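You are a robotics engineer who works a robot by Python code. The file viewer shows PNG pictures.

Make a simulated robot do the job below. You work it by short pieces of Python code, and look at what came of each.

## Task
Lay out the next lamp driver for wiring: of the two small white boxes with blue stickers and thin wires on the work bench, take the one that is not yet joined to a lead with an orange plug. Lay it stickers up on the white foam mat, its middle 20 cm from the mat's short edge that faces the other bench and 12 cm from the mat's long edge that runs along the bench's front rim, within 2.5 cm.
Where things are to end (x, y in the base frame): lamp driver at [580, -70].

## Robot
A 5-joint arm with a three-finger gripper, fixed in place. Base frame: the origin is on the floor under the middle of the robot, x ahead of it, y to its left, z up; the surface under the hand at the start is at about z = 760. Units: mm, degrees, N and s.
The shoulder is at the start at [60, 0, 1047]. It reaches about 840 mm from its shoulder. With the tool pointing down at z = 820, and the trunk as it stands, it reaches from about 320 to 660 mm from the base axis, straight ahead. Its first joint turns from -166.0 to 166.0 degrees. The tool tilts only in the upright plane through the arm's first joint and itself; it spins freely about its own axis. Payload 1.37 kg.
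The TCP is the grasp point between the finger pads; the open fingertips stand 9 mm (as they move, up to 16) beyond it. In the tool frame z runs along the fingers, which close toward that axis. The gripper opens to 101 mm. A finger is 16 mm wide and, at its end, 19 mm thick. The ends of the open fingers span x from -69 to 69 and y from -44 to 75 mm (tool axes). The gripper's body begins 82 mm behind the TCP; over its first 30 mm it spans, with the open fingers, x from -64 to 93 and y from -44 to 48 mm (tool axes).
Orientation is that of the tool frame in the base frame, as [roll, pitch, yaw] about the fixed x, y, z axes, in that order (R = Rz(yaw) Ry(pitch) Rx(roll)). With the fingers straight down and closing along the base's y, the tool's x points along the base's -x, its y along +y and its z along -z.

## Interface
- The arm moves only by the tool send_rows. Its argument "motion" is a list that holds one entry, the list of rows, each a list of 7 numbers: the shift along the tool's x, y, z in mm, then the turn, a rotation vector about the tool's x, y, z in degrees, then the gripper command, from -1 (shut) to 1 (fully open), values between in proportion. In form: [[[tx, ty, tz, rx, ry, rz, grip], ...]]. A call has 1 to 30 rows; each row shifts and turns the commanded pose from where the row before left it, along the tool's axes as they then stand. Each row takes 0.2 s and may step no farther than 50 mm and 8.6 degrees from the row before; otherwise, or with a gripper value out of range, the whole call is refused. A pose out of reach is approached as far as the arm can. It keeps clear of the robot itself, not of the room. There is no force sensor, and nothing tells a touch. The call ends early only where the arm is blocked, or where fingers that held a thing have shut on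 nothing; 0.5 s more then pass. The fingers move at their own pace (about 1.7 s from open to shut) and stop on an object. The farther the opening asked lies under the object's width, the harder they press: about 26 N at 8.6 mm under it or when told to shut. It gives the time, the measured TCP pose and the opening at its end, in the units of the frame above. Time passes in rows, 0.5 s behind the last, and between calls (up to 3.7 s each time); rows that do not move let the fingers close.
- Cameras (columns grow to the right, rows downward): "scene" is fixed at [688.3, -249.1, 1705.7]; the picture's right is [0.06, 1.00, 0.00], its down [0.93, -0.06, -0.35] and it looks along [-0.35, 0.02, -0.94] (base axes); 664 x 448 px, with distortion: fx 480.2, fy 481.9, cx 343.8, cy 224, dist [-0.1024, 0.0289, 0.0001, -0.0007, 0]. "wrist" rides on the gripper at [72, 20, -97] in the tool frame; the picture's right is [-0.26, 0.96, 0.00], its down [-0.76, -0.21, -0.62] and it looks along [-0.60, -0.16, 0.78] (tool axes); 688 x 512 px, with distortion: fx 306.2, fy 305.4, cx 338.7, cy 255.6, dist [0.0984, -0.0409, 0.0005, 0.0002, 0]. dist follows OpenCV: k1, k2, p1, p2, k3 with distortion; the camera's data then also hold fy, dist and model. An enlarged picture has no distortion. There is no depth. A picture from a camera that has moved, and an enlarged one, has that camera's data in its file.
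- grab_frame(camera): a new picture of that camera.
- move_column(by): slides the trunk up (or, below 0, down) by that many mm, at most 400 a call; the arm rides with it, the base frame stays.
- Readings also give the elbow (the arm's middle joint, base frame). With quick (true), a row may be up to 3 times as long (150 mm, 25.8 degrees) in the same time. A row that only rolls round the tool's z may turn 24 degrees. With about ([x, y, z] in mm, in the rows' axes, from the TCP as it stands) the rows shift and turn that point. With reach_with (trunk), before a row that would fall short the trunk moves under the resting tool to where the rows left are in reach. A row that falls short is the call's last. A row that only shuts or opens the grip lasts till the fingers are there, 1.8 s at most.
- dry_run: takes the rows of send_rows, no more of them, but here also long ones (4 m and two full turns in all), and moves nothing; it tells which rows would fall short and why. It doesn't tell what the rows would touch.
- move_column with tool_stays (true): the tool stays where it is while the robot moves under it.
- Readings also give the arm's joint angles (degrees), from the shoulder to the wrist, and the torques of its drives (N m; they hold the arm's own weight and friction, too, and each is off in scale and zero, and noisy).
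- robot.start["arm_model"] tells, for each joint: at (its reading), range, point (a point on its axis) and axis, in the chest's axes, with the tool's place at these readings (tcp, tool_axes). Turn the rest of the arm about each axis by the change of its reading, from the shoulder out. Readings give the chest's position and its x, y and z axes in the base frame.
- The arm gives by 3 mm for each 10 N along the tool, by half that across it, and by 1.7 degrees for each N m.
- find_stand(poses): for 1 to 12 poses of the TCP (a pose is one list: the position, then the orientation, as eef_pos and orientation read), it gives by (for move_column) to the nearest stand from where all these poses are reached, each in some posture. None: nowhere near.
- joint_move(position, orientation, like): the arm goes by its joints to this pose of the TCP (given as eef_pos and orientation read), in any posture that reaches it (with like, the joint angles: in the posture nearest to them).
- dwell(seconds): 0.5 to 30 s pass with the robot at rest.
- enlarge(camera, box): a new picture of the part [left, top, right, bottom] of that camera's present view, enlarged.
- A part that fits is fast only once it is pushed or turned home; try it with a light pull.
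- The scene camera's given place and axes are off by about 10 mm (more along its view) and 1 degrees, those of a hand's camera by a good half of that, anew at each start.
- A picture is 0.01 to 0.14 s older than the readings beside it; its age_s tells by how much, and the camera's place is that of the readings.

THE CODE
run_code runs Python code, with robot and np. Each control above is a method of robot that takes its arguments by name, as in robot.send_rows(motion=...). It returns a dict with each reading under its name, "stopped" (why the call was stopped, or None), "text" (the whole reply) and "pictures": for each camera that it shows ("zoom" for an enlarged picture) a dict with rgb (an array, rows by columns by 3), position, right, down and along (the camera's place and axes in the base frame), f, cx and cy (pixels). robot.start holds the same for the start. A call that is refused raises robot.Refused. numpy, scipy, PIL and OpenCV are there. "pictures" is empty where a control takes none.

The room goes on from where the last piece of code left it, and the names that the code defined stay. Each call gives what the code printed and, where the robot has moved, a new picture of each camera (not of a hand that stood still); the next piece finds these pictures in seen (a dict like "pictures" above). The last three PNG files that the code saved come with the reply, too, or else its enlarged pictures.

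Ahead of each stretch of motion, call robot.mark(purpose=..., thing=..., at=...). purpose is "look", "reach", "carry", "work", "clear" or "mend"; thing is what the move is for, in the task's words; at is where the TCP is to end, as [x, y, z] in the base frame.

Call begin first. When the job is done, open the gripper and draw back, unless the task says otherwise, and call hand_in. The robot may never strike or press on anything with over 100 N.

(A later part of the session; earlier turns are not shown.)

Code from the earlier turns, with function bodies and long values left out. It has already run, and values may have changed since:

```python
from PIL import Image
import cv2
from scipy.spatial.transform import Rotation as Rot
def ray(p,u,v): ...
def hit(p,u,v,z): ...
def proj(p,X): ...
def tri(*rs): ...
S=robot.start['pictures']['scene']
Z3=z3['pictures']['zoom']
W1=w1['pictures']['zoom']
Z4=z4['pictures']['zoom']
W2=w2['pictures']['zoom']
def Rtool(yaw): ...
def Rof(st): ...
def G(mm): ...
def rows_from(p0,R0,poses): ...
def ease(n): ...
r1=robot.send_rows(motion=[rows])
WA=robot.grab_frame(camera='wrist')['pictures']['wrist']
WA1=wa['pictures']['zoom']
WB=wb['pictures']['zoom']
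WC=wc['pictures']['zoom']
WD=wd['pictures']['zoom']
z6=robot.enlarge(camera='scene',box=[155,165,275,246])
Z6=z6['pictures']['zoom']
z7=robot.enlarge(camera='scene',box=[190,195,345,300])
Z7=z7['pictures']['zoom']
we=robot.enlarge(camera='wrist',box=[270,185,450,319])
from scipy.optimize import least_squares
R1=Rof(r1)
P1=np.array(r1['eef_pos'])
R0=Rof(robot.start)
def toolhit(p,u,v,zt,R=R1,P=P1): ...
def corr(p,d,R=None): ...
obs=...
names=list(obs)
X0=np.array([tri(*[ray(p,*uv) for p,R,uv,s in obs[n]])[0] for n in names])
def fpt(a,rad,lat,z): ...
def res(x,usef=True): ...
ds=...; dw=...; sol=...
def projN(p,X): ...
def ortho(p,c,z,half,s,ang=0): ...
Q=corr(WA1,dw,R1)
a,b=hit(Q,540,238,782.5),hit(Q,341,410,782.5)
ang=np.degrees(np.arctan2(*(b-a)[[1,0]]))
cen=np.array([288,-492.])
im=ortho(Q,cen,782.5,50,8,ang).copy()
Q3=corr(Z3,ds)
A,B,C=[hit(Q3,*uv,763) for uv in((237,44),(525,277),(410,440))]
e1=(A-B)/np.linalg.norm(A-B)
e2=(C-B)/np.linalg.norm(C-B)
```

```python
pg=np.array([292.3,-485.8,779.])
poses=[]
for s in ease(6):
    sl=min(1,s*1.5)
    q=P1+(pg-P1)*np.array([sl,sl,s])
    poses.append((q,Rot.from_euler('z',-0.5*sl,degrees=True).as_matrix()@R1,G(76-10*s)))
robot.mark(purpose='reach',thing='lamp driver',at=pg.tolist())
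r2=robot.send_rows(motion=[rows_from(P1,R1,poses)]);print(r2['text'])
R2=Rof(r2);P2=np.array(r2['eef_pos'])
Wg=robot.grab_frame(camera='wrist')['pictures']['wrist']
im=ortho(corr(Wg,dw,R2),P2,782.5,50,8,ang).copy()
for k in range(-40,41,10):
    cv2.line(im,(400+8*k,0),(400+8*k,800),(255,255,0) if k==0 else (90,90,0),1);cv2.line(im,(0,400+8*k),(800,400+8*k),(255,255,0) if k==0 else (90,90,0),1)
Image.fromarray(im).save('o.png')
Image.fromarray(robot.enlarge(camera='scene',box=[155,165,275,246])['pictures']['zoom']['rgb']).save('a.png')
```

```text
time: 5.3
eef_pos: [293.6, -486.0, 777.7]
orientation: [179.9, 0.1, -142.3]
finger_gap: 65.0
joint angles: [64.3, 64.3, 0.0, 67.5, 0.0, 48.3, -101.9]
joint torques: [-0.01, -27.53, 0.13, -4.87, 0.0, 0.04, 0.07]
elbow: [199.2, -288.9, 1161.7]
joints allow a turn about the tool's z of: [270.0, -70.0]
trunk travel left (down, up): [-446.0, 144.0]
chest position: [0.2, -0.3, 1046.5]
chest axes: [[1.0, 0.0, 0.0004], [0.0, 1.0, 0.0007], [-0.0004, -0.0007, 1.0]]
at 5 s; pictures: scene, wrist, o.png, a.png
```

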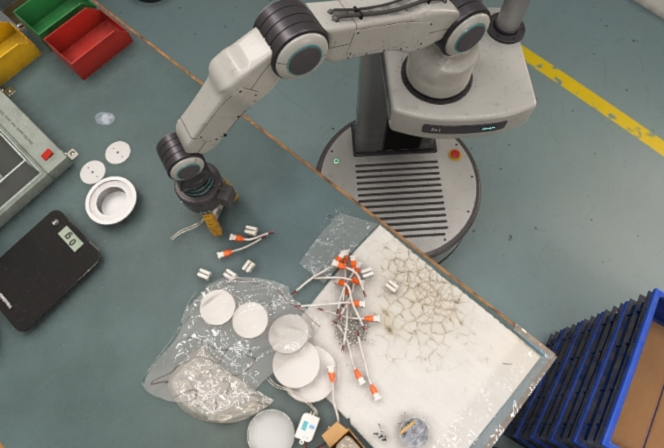

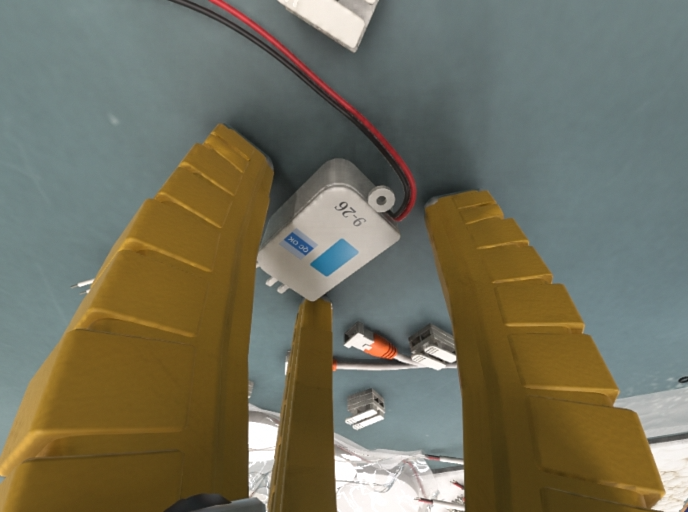

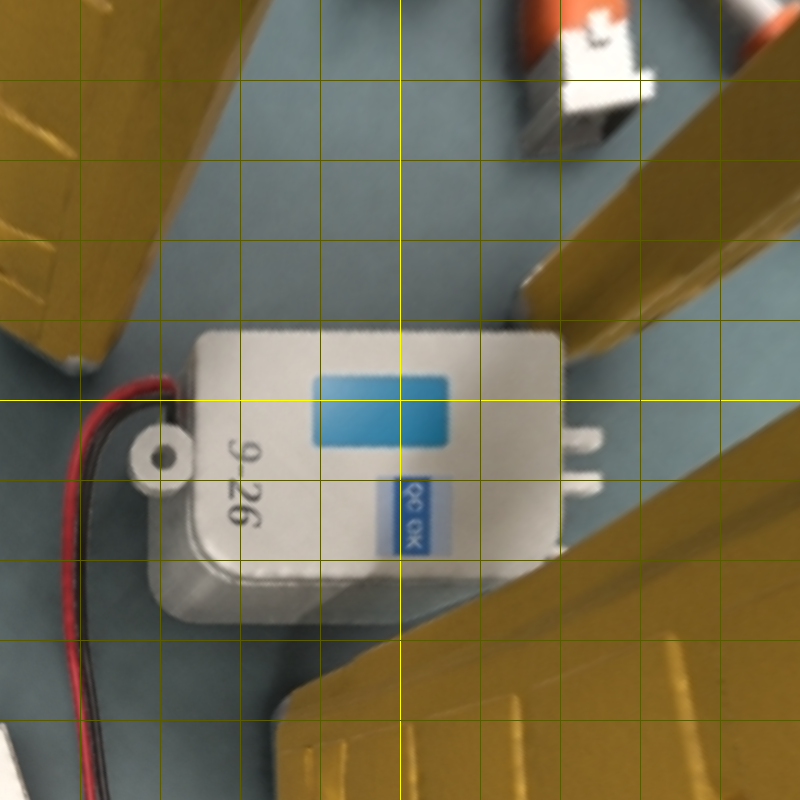

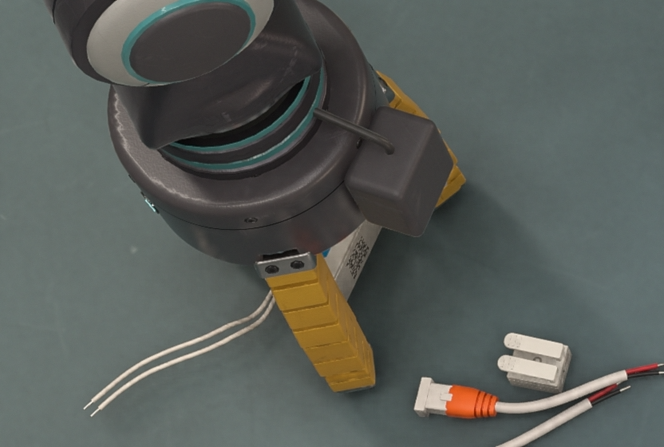

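```python
ax=np.array([np.cos(np.radians(ang)),np.sin(np.radians(ang)),0])
q=P2-2.0*ax+np.array([0,0,0.7])
robot.mark(purpose='reach',thing='lamp driver',at=q.tolist())
r3=robot.send_rows(motion=[rows_from(P2,R2,[(q,R2,G(56)),(q,R2,G(32))])]);print(r3['text'])
R3=Rof(r3);P3=np.array(r3['eef_pos'])
def show(R,P,zt,angle):
    Wg=robot.grab_frame(camera='wrist')['pictures']['wrist']
    im=ortho(corr(Wg,dw,R),P,zt,50,8,angle).copy()
    for k in range(-40,41,10):
        cv2.line(im,(400+8*k,0),(400+8*k,800),(255,255,0) if k==0 else (90,90,0),1);cv2.line(im,(0,400+8*k),(800,400+8*k),(255,255,0) if k==0 else (90,90,0),1)
    Image.fromarray(im).save('o.png');return Wg
W3=show(R3,P3,782.5,ang)
```

```text
time: 6.5
eef_pos: [291.6, -483.8, 780.1]
orientation: [179.9, -0.1, -142.5]
finger_gap: 37.1
joint angles: [64.4, 63.6, 0.0, 68.5, 0.0, 47.9, -102.0]
joint torques: [0.48, -24.78, 0.04, -4.79, 0.04, 0.09, 0.06]
elbow: [197.8, -285.1, 1167.0]
joints allow a turn about the tool's z of: [270.0, -70.0]
trunk travel left (down, up): [-446.0, 144.0]
chest position: [0.1, -0.1, 1046.6]
chest axes: [[1.0, 0.0, 0.0005], [0.0, 1.0, 0.0006], [-0.0005, -0.0006, 1.0]]
at 6 s; pictures: scene, wrist, o.png
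```

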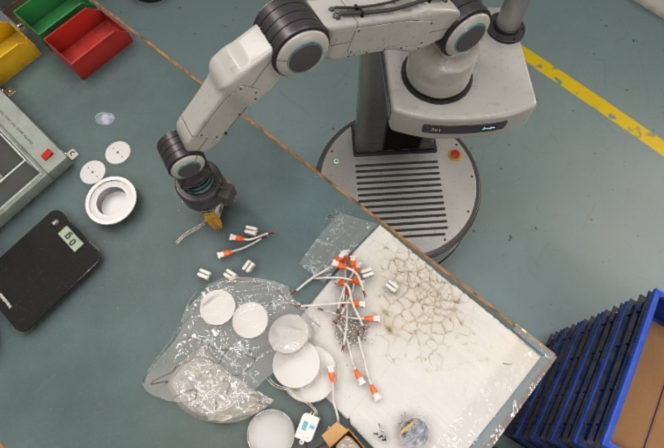

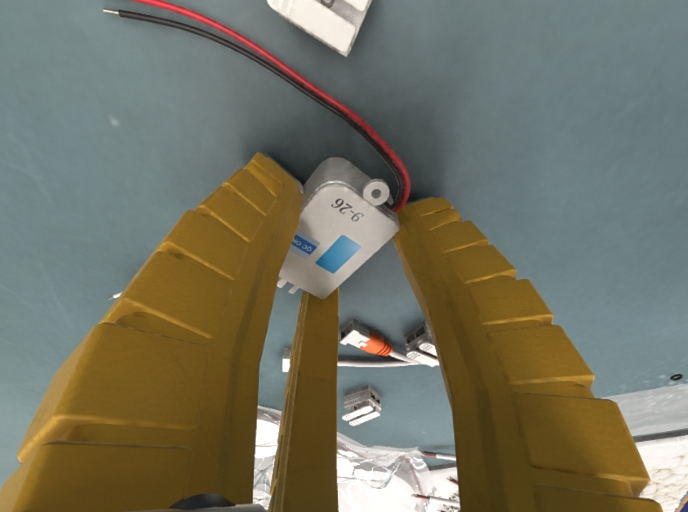

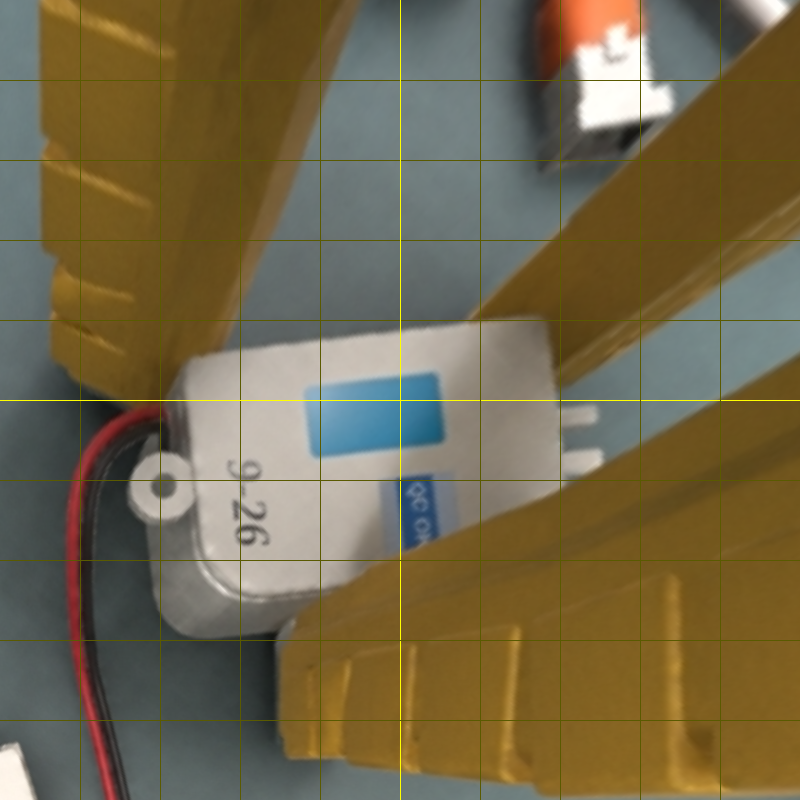

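```python
Wz3=robot.enlarge(camera='wrist',box=[230,140,460,311])['pictures']['zoom']
q=P3+np.array([0,0,55.])
robot.mark(purpose='carry',thing='lamp driver',at=[574,-65,783])
r4=robot.send_rows(motion=[rows_from(P3,R3,[(P3+(q-P3)*s,R3,G(32)) for s in ease(5)])]);print(r4['text'])
R4=Rof(r4);P4=np.array(r4['eef_pos'])
W4=show(R4,P4,782.5+P4[2]-P3[2],ang)
Wz4=robot.enlarge(camera='wrist',box=[230,140,460,311])['pictures']['zoom']
Image.fromarray(np.hstack([Wz3['rgb'],Wz4['rgb']])).save('b.png')
Z8=robot.enlarge(camera='scene',box=[145,155,285,250])['pictures']['zoom']
Image.fromarray(Z8['rgb']).save('a.png')
```

```text
time: 8.0
eef_pos: [291.7, -485.3, 834.5]
orientation: [179.9, 0.0, -142.6]
finger_gap: 36.6
joint angles: [64.5, 57.8, 0.0, 68.8, 0.0, 53.5, -101.8]
joint torques: [0.83, -26.22, -0.04, -5.63, 0.02, 0.02, 0.08]
elbow: [191.6, -275.0, 1200.0]
joints allow a turn about the tool's z of: [270.0, -70.0]
trunk travel left (down, up): [-446.0, 144.0]
chest position: [0.2, -0.3, 1046.5]
chest axes: [[1.0, 0.0, 0.0004], [0.0, 1.0, 0.0008], [-0.0004, -0.0008, 1.0]]
at 8 s; pictures: scene, wrist, o.png, b.png, a.png
```

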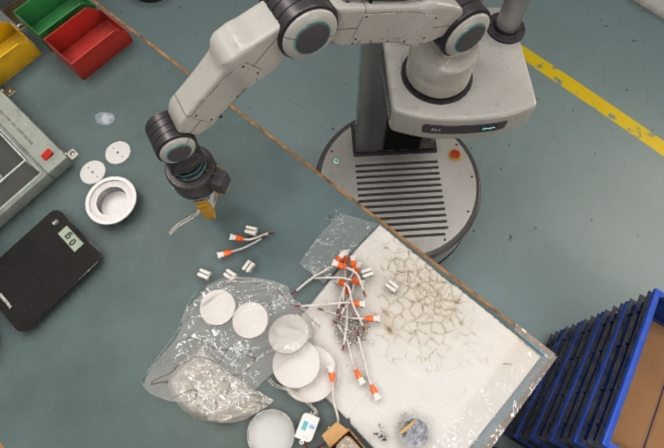

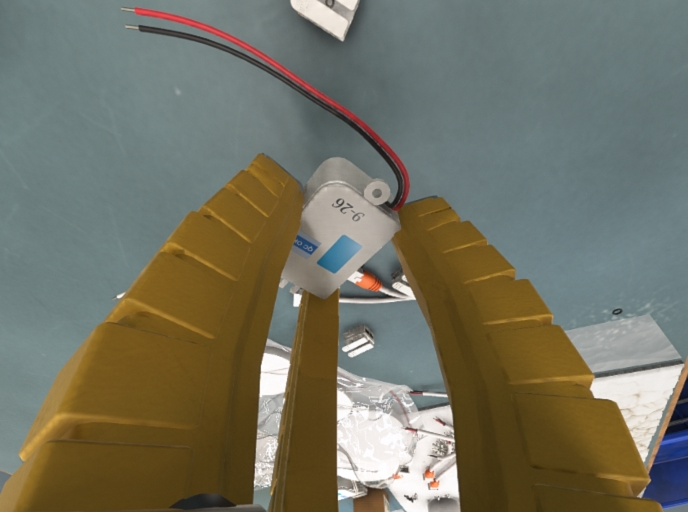

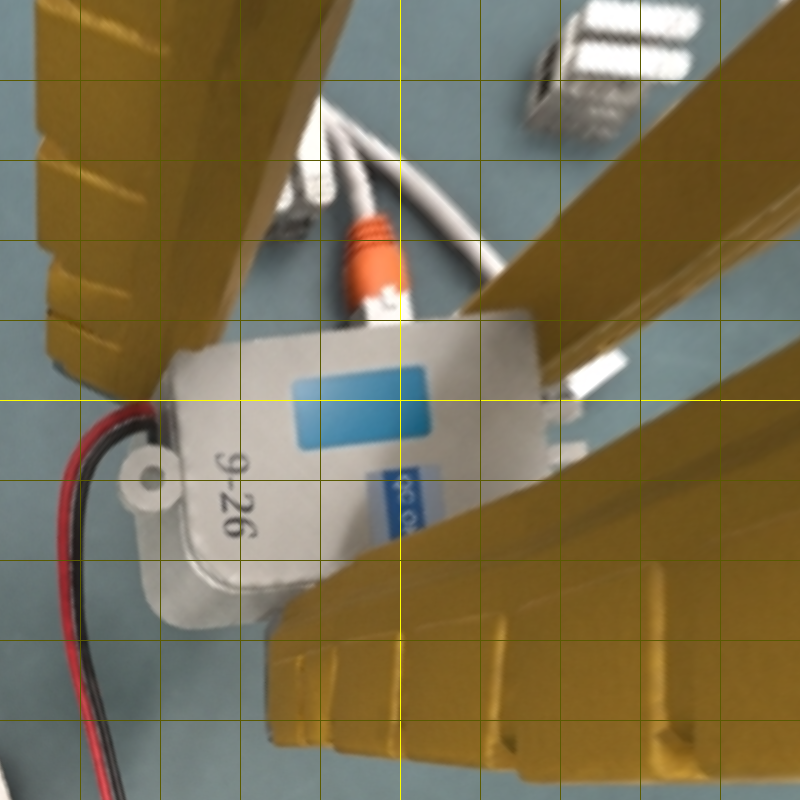

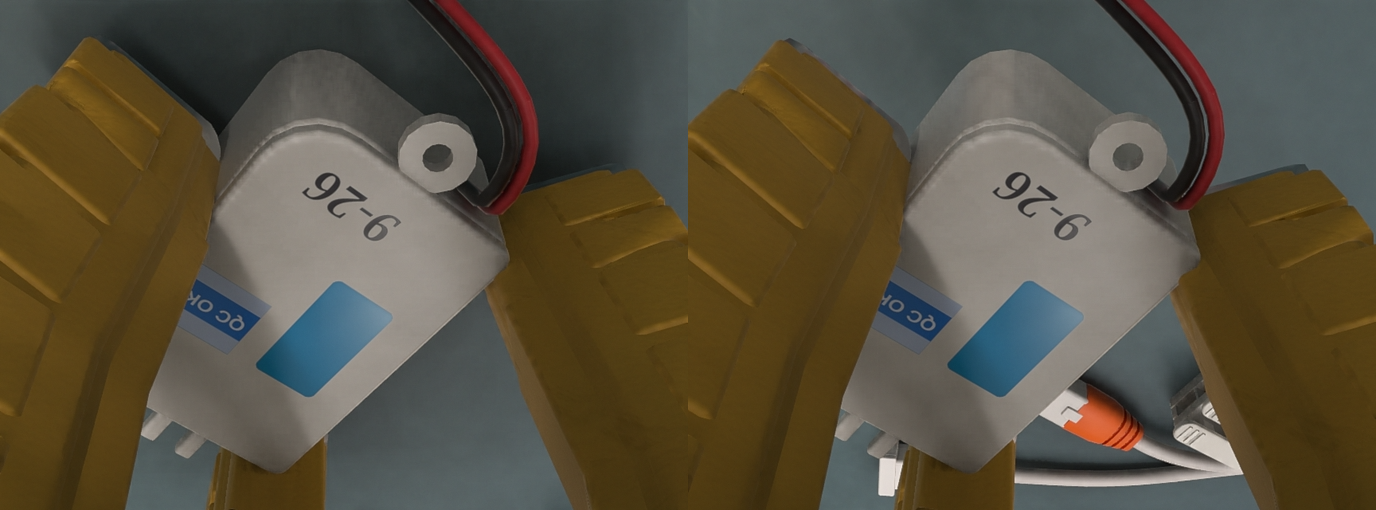

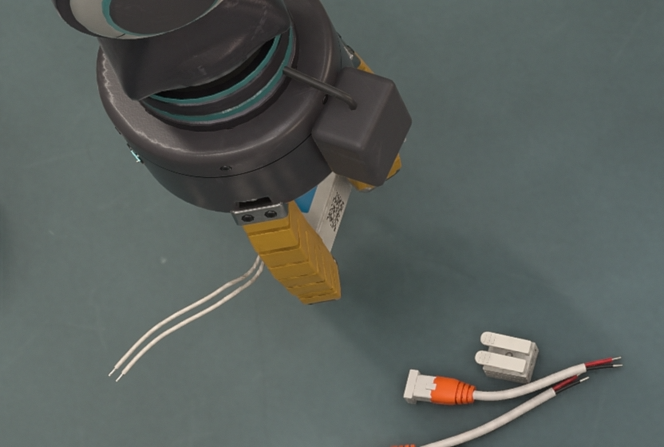

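```python
Z9=robot.enlarge(camera='scene',box=[350,265,500,366])['pictures']['zoom']
Z10=robot.enlarge(camera='scene',box=[350,340,510,448])['pictures']['zoom']
yaw4=r4['orientation'][2]+180
pe=np.array([577,-66,815.])
c1=np.array([310,-470,915.]);c2=np.array([565,-130,935.])
poses=[((1-s)**3*P4+3*s*(1-s)**2*c1+3*s*s*(1-s)*c2+s**3*pe,Rtool(yaw4+61*s),G(32)) for s in ease(22)]
rows=rows_from(P4,R4,poses)
print(np.array([p[0] for p in poses]),max(np.linalg.norm(r[:3]) for r in rows))
d=robot.dry_run(motion=[rows]);print(d['text'])
if 'every row is in reach' in d['text'] and max(np.linalg.norm(r[:3]) for r in rows)<50:
    robot.mark(purpose='carry',thing='lamp driver',at=[577,-66,783])
    r5=robot.send_rows(motion=[rows]);print(r5['text'])
    R5=Rof(r5);P5=np.array(r5['eef_pos'])
    W5=robot.grab_frame(camera='wrist')['pictures']['wrist']
    a=ortho(corr(W5,dw,R5),[570,-70],763,110,3.2);b=ortho(corr(Z9,ds),[570,-70],763,110,3.2)
    Image.fromarray(np.hstack([a,b])).save('o.png')
```

```text
[[ 292.  -485.   835.7]
 [ 293.1 -484.   839.3]
 [ 295.6 -481.3  845. ]
 [ 300.3 -475.8  852.5]
 [ 308.1 -466.3  861.1]
 [ 319.9 -451.5  870.4]
 [ 336.  -430.6  879.4]
 [ 356.4 -403.7  887.6]
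 [ 380.8 -371.   894.1]
 [ 408.  -333.8  898.4]
 [ 436.7 -293.9  899.9]
 [ 465.3 -253.2  898.4]
 [ 492.3 -213.9  893.8]
 [ 516.2 -177.9  886.3]
 [ 536.1 -146.5  876.5]
 [ 551.5 -120.7  865. ]
 [ 562.6 -100.7  852.8]
 [ 569.8  -86.2  841. ]
 [ 573.9  -76.3  830.4]
 [ 576.   -70.2  822.1]
 [ 576.8  -67.   816.8]
 [ 577.   -66.   815. ]] 49.75553226570818
every row is in reach
time: 13.4
eef_pos: [577.2, -64.4, 814.1]
orientation: [-179.7, -0.1, -81.5]
finger_gap: 36.6
joint angles: [7.2, 56.9, 0.0, 75.7, 0.0, 47.1, -105.6]
joint torques: [0.89, -26.95, 0.05, -4.71, 0.03, -0.11, 0.04]
elbow: [357.7, -37.2, 1201.8]
joints allow a turn about the tool's z of: [270.0, -60.0]
trunk travel left (down, up): [-446.0, 144.0]
chest position: [0.7, -0.6, 1046.8]
chest axes: [[1.0, 0.0, -0.0004], [0.0, 1.0, -0.0005], [0.0004, 0.0005, 1.0]]
at 13 s; pictures: scene, wrist, o.png
```

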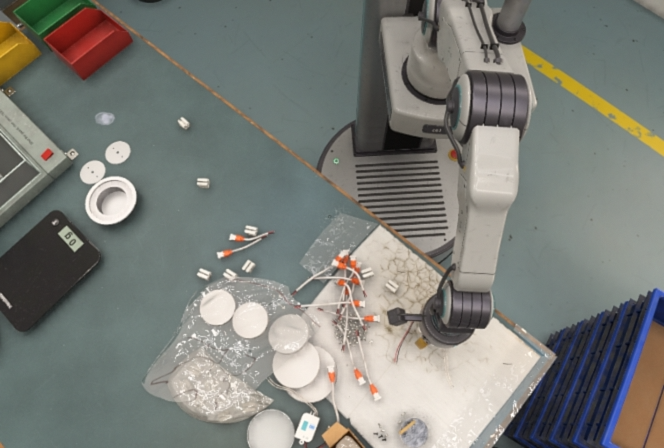

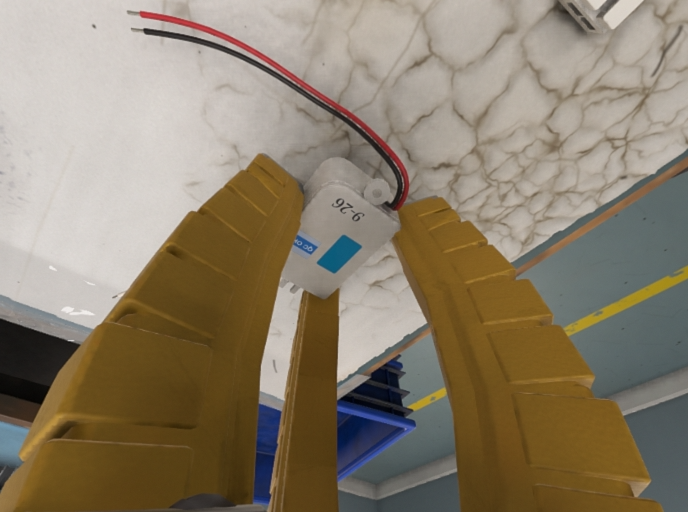

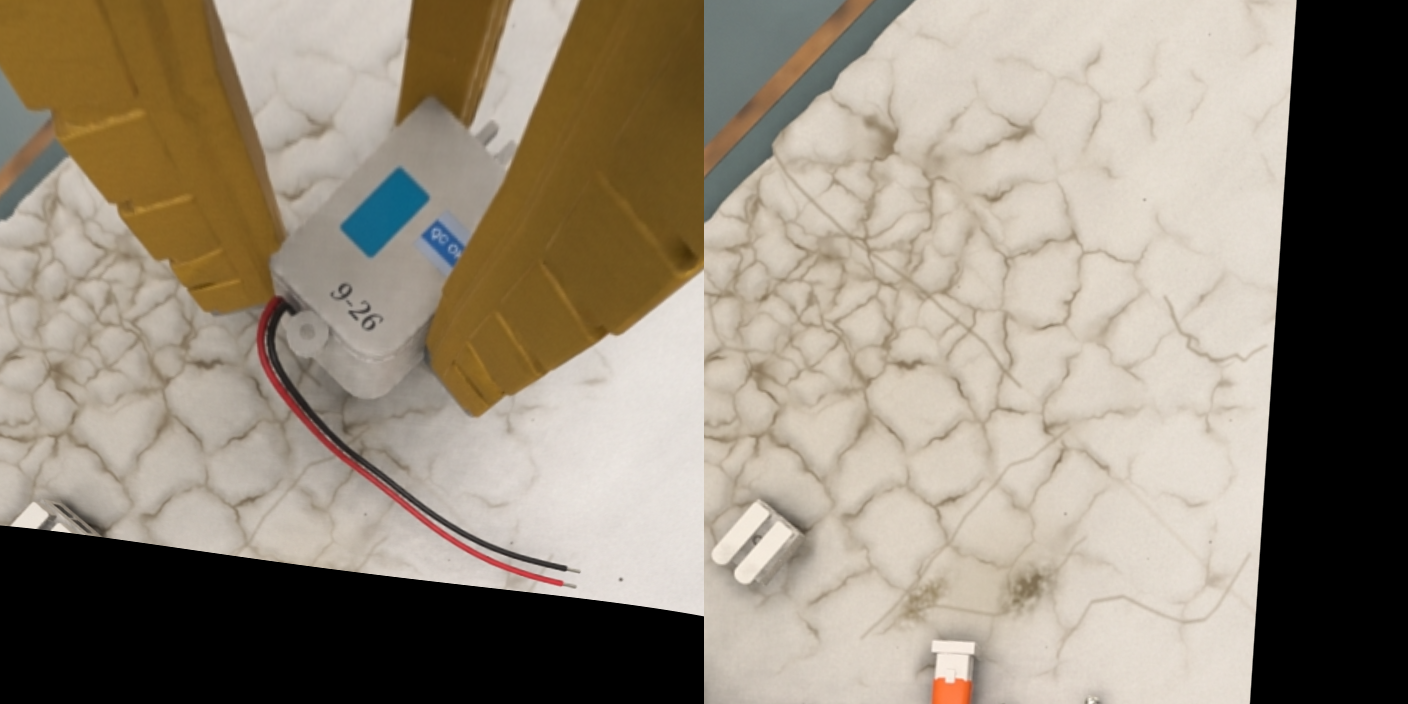

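```python
def hp(im):
    g=cv2.cvtColor(im,cv2.COLOR_RGB2GRAY).astype(np.float32);return cv2.GaussianBlur(g,(0,0),1.5)-cv2.GaussianBlur(g,(0,0),8)
A_,B_=hp(a),hp(b)
Qw=corr(W5,dw,R5);Qs=corr(Z9,ds)
ms=[]
for (u,v) in [(60,370),(205,372),(320,130),(60,260),(110,300),(150,420),(230,440),(170,500),(240,520),(340,510),(320,60),(50,440),(140,360),(360,75),(510,470)]:
    h=26;T=A_[v-h:v+h,u-h:u+h];m=14
    rr=cv2.matchTemplate(B_[v-h-m:v+h+m,u-h-m:u+h+m],T,cv2.TM_CCOEFF_NORMED)
    _,mx,_,l=cv2.minMaxLoc(rr);du,dv=l[0]-m,l[1]-m
    Xa=np.array([570+u/3.2-110,-70+110-v/3.2,763]);Xb=Xa+[du/3.2,-dv/3.2,0]
    ra=(Qw['position'],(Xa-Qw['position'])/np.linalg.norm(Xa-Qw['position']));rb=(Qs['position'],(Xb-Qs['position'])/np.linalg.norm(Xb-Qs['position']))
    print((u,v),round(mx,2),du,dv,*tri(ra,rb))
    if mx>.6: ms.append((ra,rb))
def rz(x):
    return np.concatenate([((ra[0]+ra[1]*(x[0]-ra[0][2])/ra[1][2])-(rb[0]+rb[1]*(x[0]-rb[0][2])/rb[1][2]))[:2]-x[1:] for ra,rb in ms])
s_=least_squares(rz,[763,0,0]);print(s_.x,s_.fun)
W5b=show(R5,P5,782.5+P5[2]-P3[2]+1,45)
```

```text
(60, 370) 0.98 -2 1 [478.1 -75.5 762.2] [0.3041794377044585, 0.3041794377043722]
(205, 372) 0.98 -2 1 [523.8 -76.5 763.2] [0.34758214786049046, 0.34758214786061886]
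(320, 130) 0.96 -3 4 [559.7  -2.5 765. ] [0.366867943620369, 0.36686794362038666]
(60, 260) 0.97 -2 1 [478.3 -41.3 762.8] [0.3403309743010438, 0.34033097430121345]
(110, 300) 0.98 -2 1 [494.  -53.8 762.8] [0.343725849229766, 0.3437258492297947]
(150, 420) 0.98 -3 1 [505.8 -90.9 760.9] [0.4096356335774512, 0.4096356335773944]
(230, 440) 0.97 -2 0 [531.2 -97.1 761.1] [0.2779252578452014, 0.27792525784504873]
(170, 500) 0.98 -2 0 [ 511.8 -115.7  759.5] [0.02491224743979028, 0.02491224743976922]
(240, 520) 0.91 -3 0 [ 531.5 -120.6  746.8] [0.21075708352348124, 0.21075708352357395]
(340, 510) 0.91 -3 -1 [ 566.2 -120.1  769.6] [0.1390438242085525, 0.13904382420855727]
(320, 60) 0.92 -3 8 [559.8  17.8 766.1] [0.30627553079360426, 0.3062755307937049]
(50, 440) 0.98 -3 0 [474.2 -97.  760.9] [0.1406509100998104, 0.14065091009981176]
(140, 360) 0.97 -2 1 [503.3 -72.5 762.6] [0.33957414162439986, 0.3395741416243462]
(360, 75) 0.91 -4 7 [572.   13.5 766. ] [0.36772898692451905, 0.3677289869245308]
(510, 470) 0.84 -6 0 [ 617.8 -107.6  767. ] [0.1396480530343074, 0.13964805303424555]
[765.    1.   -0.1] [ 0.3 -0.1 -0.2 -0.1 -0.3 -0.1  0.3 -0.5  0.1 -0.4  0.3  0.1 -0.3 -0.2
 -0.1  0.1 -0.   0.1 -0.4 -0.2 -0.3  0.9  0.7 -0.2  0.  -0.1 -0.2  0.7
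 -0.1 -0. ]
at 13 s; pictures: o.png
```

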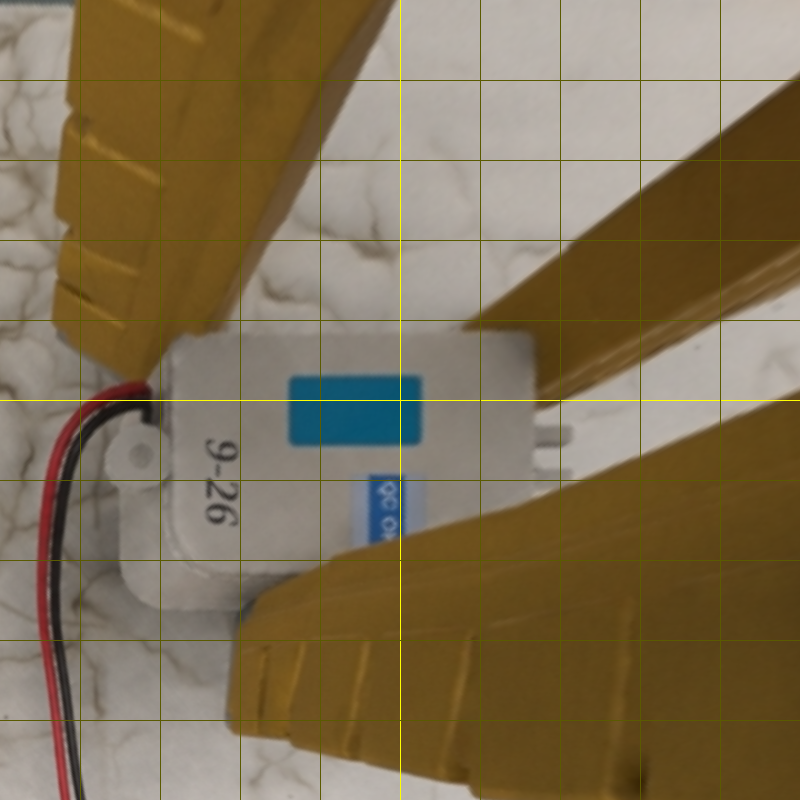

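```python
q=np.array([578.2,-64.4,784.3])
robot.mark(purpose='carry',thing='lamp driver',at=q.tolist())
r6=robot.send_rows(motion=[rows_from(P5,R5,[(P5+(q-P5)*s,R5,G(32)) for s in (0.2,0.5,0.76,0.92,1)])]);print(r6['text'])
R6=Rof(r6);P6=np.array(r6['eef_pos'])
W6=robot.grab_frame(camera='wrist')['pictures']['wrist']
Wz6=robot.enlarge(camera='wrist',box=[230,140,460,311])['pictures']['zoom']
Image.fromarray(np.hstack([Wz3['rgb'],Wz6['rgb']])).save('b.png')
a6=ortho(corr(W6,dw,R6),[570,-70],763,110,3.2);A6=hp(a6);Q6=corr(W6,dw,R6)
for (u,v) in [(60,370),(205,372),(60,260),(110,300),(150,420),(230,440),(170,480),(240,490),(340,510),(50,440),(140,360),(100,240)]:
    h=26;T=A6[v-h:v+h,u-h:u+h];m=14
    rr=cv2.matchTemplate(A_[v-h-m:v+h+m,u-h-m:u+h+m],T,cv2.TM_CCOEFF_NORMED)
    _,mx,_,l=cv2.minMaxLoc(rr);du,dv=l[0]-m,l[1]-m
    if 0<l[0]<2*m and 0<l[1]<2*m:
        f=lambda a,b,c:0.5*(a-c)/(a-2*b+c)
        du+=f(*rr[l[1],l[0]-1:l[0]+2]);dv+=f(*rr[l[1]-1:l[1]+2,l[0]])
    Xa=np.array([570+u/3.2-110,-70+110-v/3.2,763]);Xb=Xa+[du/3.2,-dv/3.2,0]
    ra=(Q6['position'],(Xa-Q6['position'])/np.linalg.norm(Xa-Q6['position']));rb=(Qw['position'],(Xb-Qw['position'])/np.linalg.norm(Xb-Qw['position']))
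    print((u,v),round(mx,2),round(du,1),round(dv,1),tri(ra,rb)[0])
```

```text
time: 14.6
eef_pos: [578.1, -65.4, 786.8]
orientation: [-179.7, -0.1, -81.5]
finger_gap: 36.6
joint angles: [7.2, 60.4, 0.0, 74.9, 0.0, 44.4, -105.6]
joint torques: [-0.01, -23.49, -0.43, -3.11, 0.0, 0.02, 0.06]
elbow: [369.2, -39.1, 1185.1]
joints allow a turn about the tool's z of: [270.0, -60.0]
trunk travel left (down, up): [-446.0, 144.0]
chest position: [0.5, -0.6, 1046.9]
chest axes: [[1.0, 0.0, -0.0002], [0.0, 1.0, -0.0005], [0.0002, 0.0005, 1.0]]
(60, 370) 0.99 -2.9 -5.1 [472.5 -70.6 754.6]
(205, 372) 0.91 -1.2 -5.1 [520.4 -70.1 752.4]
(60, 260) 0.98 -2.6 -5.6 [473.  -34.4 755.3]
(110, 300) 0.99 -2.3 -5.4 [489.2 -47.2 754.6]
(150, 420) 0.99 -1.9 -4.7 [502.1 -86.9 753.5]
(230, 440) 0.96 -1.5 -4.0 [528.4 -92.9 750.9]
(170, 480) 0.97 -1.6 -4.5 [ 509.  -107.1  753.7]
(240, 490) 0.97 -1.3 -4.5 [ 531.3 -109.4  748.6]
(340, 510) 0.65 14 -14 [ 566.9 -128.3  829.1]
(50, 440) 0.99 -2.9 -4.6 [469.7 -94.2 755.4]
(140, 360) 0.96 -1.9 -5.0 [499.  -67.  754.1]
(100, 240) 0.59 1.8 -5.6 [489.3 -31.  759.2]
at 15 s; pictures: scene, wrist, b.png
```

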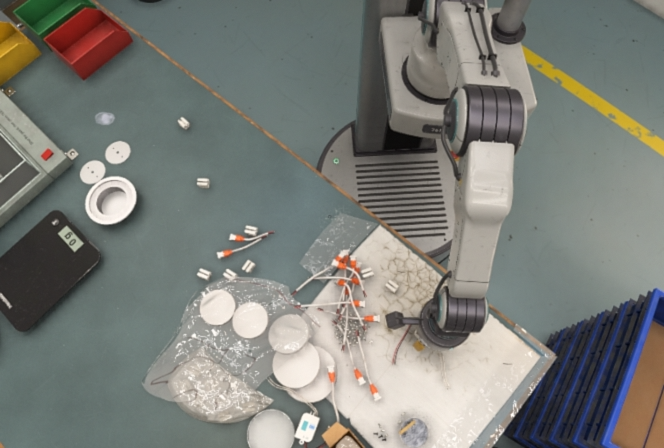

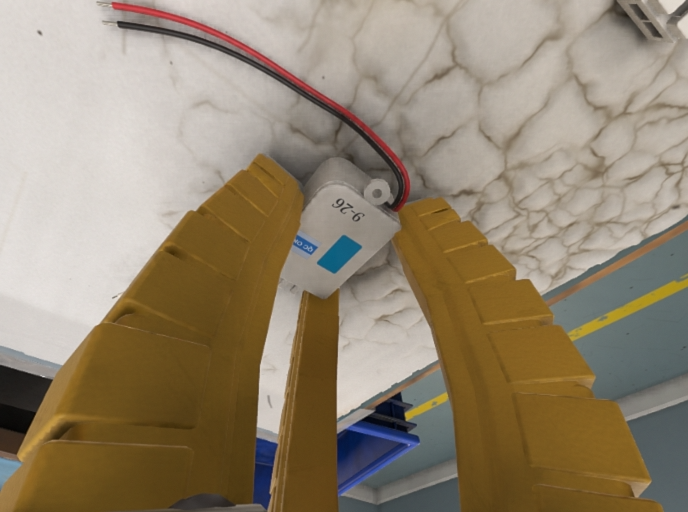

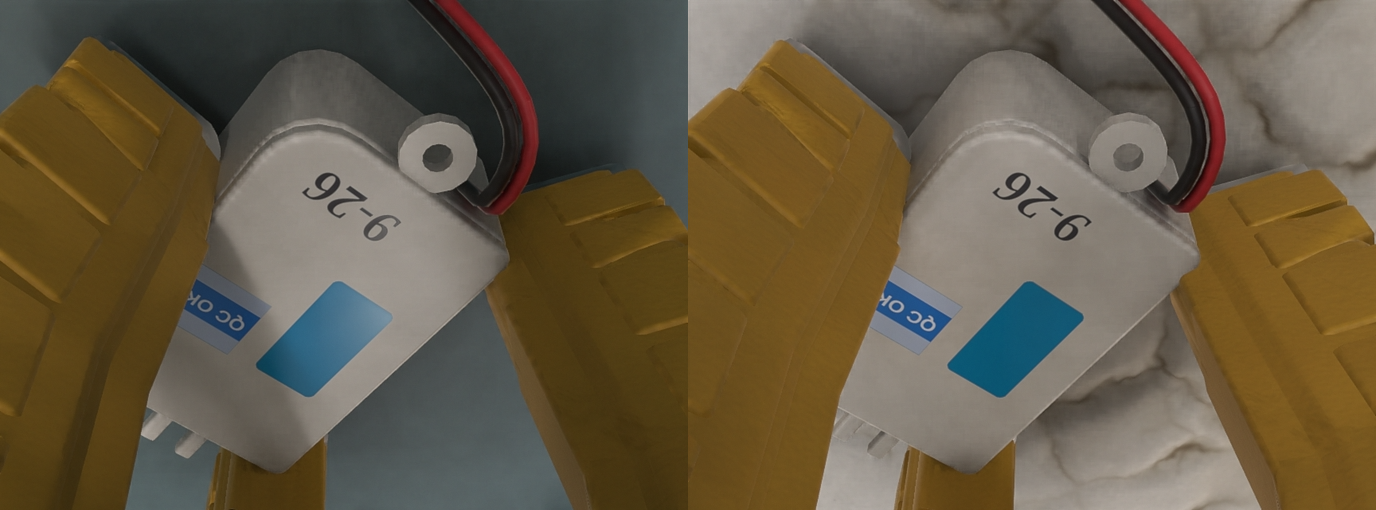

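```python
pe=np.array([515,-55,930.])
robot.mark(purpose='clear',thing='lamp driver',at=pe.tolist())
c1=P6+[0,0,70];c2=P6+[0,0,120]
poses=[(P6,R6,G(66))]
for s in ease(10):
    q=(1-s)**3*P6+3*s*(1-s)**2*c1+3*s*s*(1-s)*c2+s**3*pe
    poses.append((q,R6,G(66+35*np.clip((q[2]-P6[2]-35)/70,0,1))))
r7=robot.send_rows(motion=[rows_from(P6,R6,poses)]);print(r7['text'])
R7=Rof(r7);P7=np.array(r7['eef_pos'])
S7=robot.grab_frame(camera='scene')['pictures']['scene']
Z11=robot.enlarge(camera='scene',box=[290,200,570,448])['pictures']['zoom']
Z12=robot.enlarge(camera='scene',box=[365,305,505,400])['pictures']['zoom']
Image.fromarray(np.hstack([Z3['rgb'],Z11['rgb']])).save('a.png');Image.fromarray(Z12['rgb']).save('b.png')
Image.fromarray(np.hstack([S['rgb'],S7['rgb']])).save('c.png')
```

```text
time: 17.8
eef_pos: [514.8, -54.2, 927.4]
orientation: [-180.0, -0.2, -81.6]
finger_gap: 98.2
joint angles: [6.8, 36.4, 0.0, 91.8, 0.0, 51.7, -105.2]
joint torques: [0.07, -21.24, 0.15, -5.18, 0.03, 0.07, 0.08]
elbow: [288.0, -30.3, 1297.2]
joints allow a turn about the tool's z of: [270.0, -60.0]
trunk travel left (down, up): [-446.0, 144.0]
chest position: [0.4, -0.5, 1046.8]
chest axes: [[1.0, 0.0, -0.0001], [0.0, 1.0, -0.0005], [0.0001, 0.0005, 1.0]]
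at 18 s; pictures: scene, wrist, a.png, b.png, c.png
```

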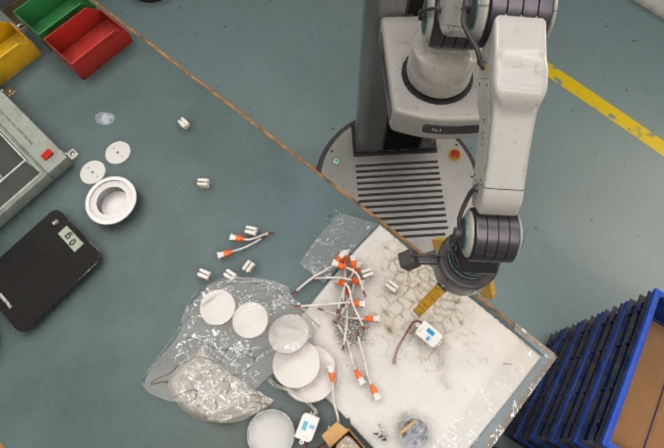

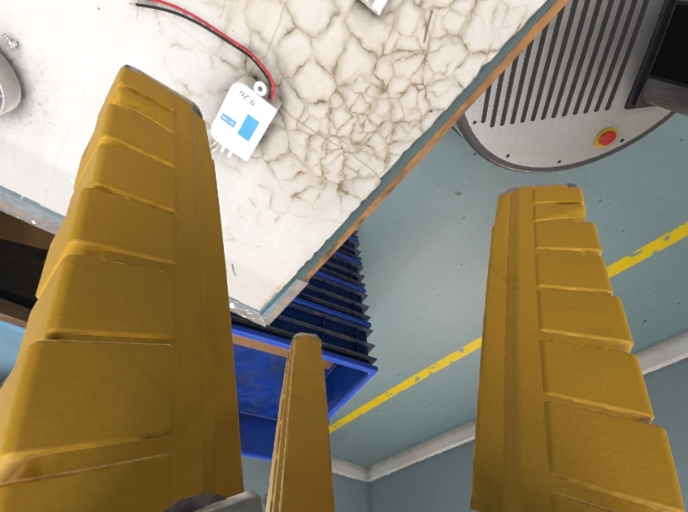

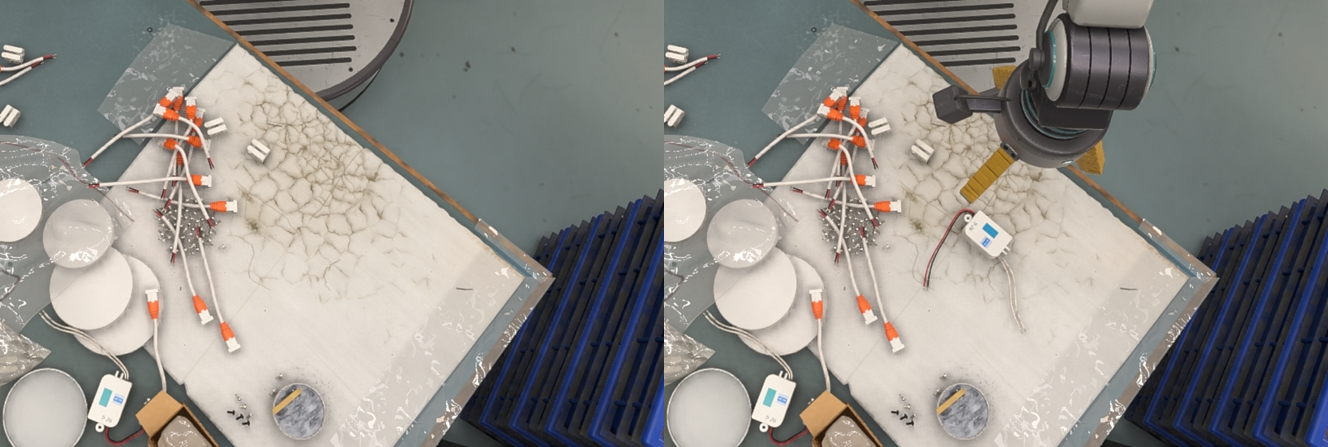

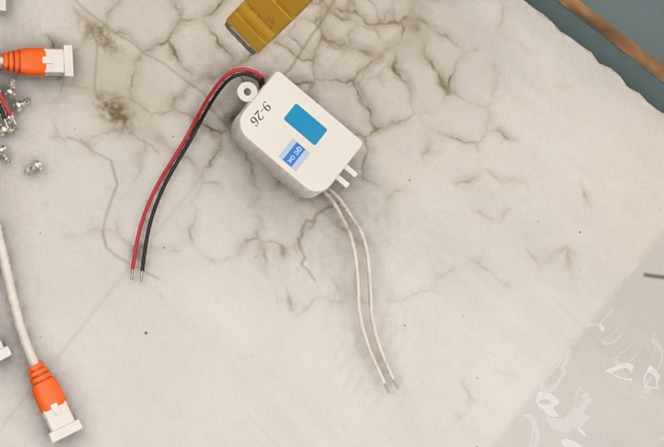

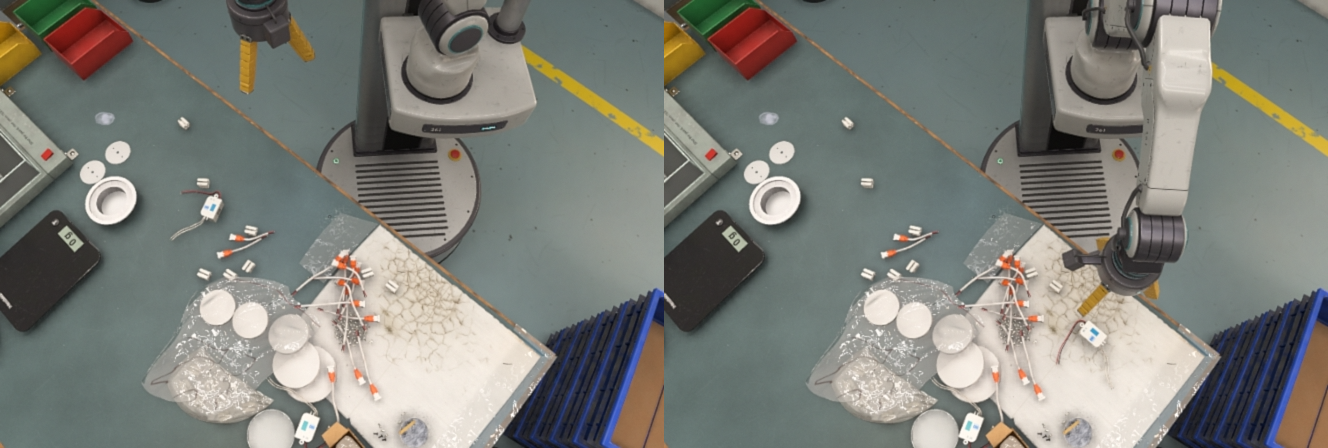

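```python
Xc=hit(corr(Z12,ds),300,133,789)
Xw=hit(corr(seen['wrist'],dw,R7),243.5,121,789)
A,B,C=[hit(Q3,*uv,765.5) for uv in((237,44),(525,277),(410,440))]
print(Xc,Xw,'from short edge',(Xc-B)@e1,'from long edge',(Xc-B)@e2)
```

```text
[578.3 -71.  789. ] [578.1 -73.7 789. ] from short edge 194.35503870445328 from long edge 113.78095255131204
at 18 s; pictures: none, as the robot has not moved
```

Request:
hand_in()

```text
Handed in.
```

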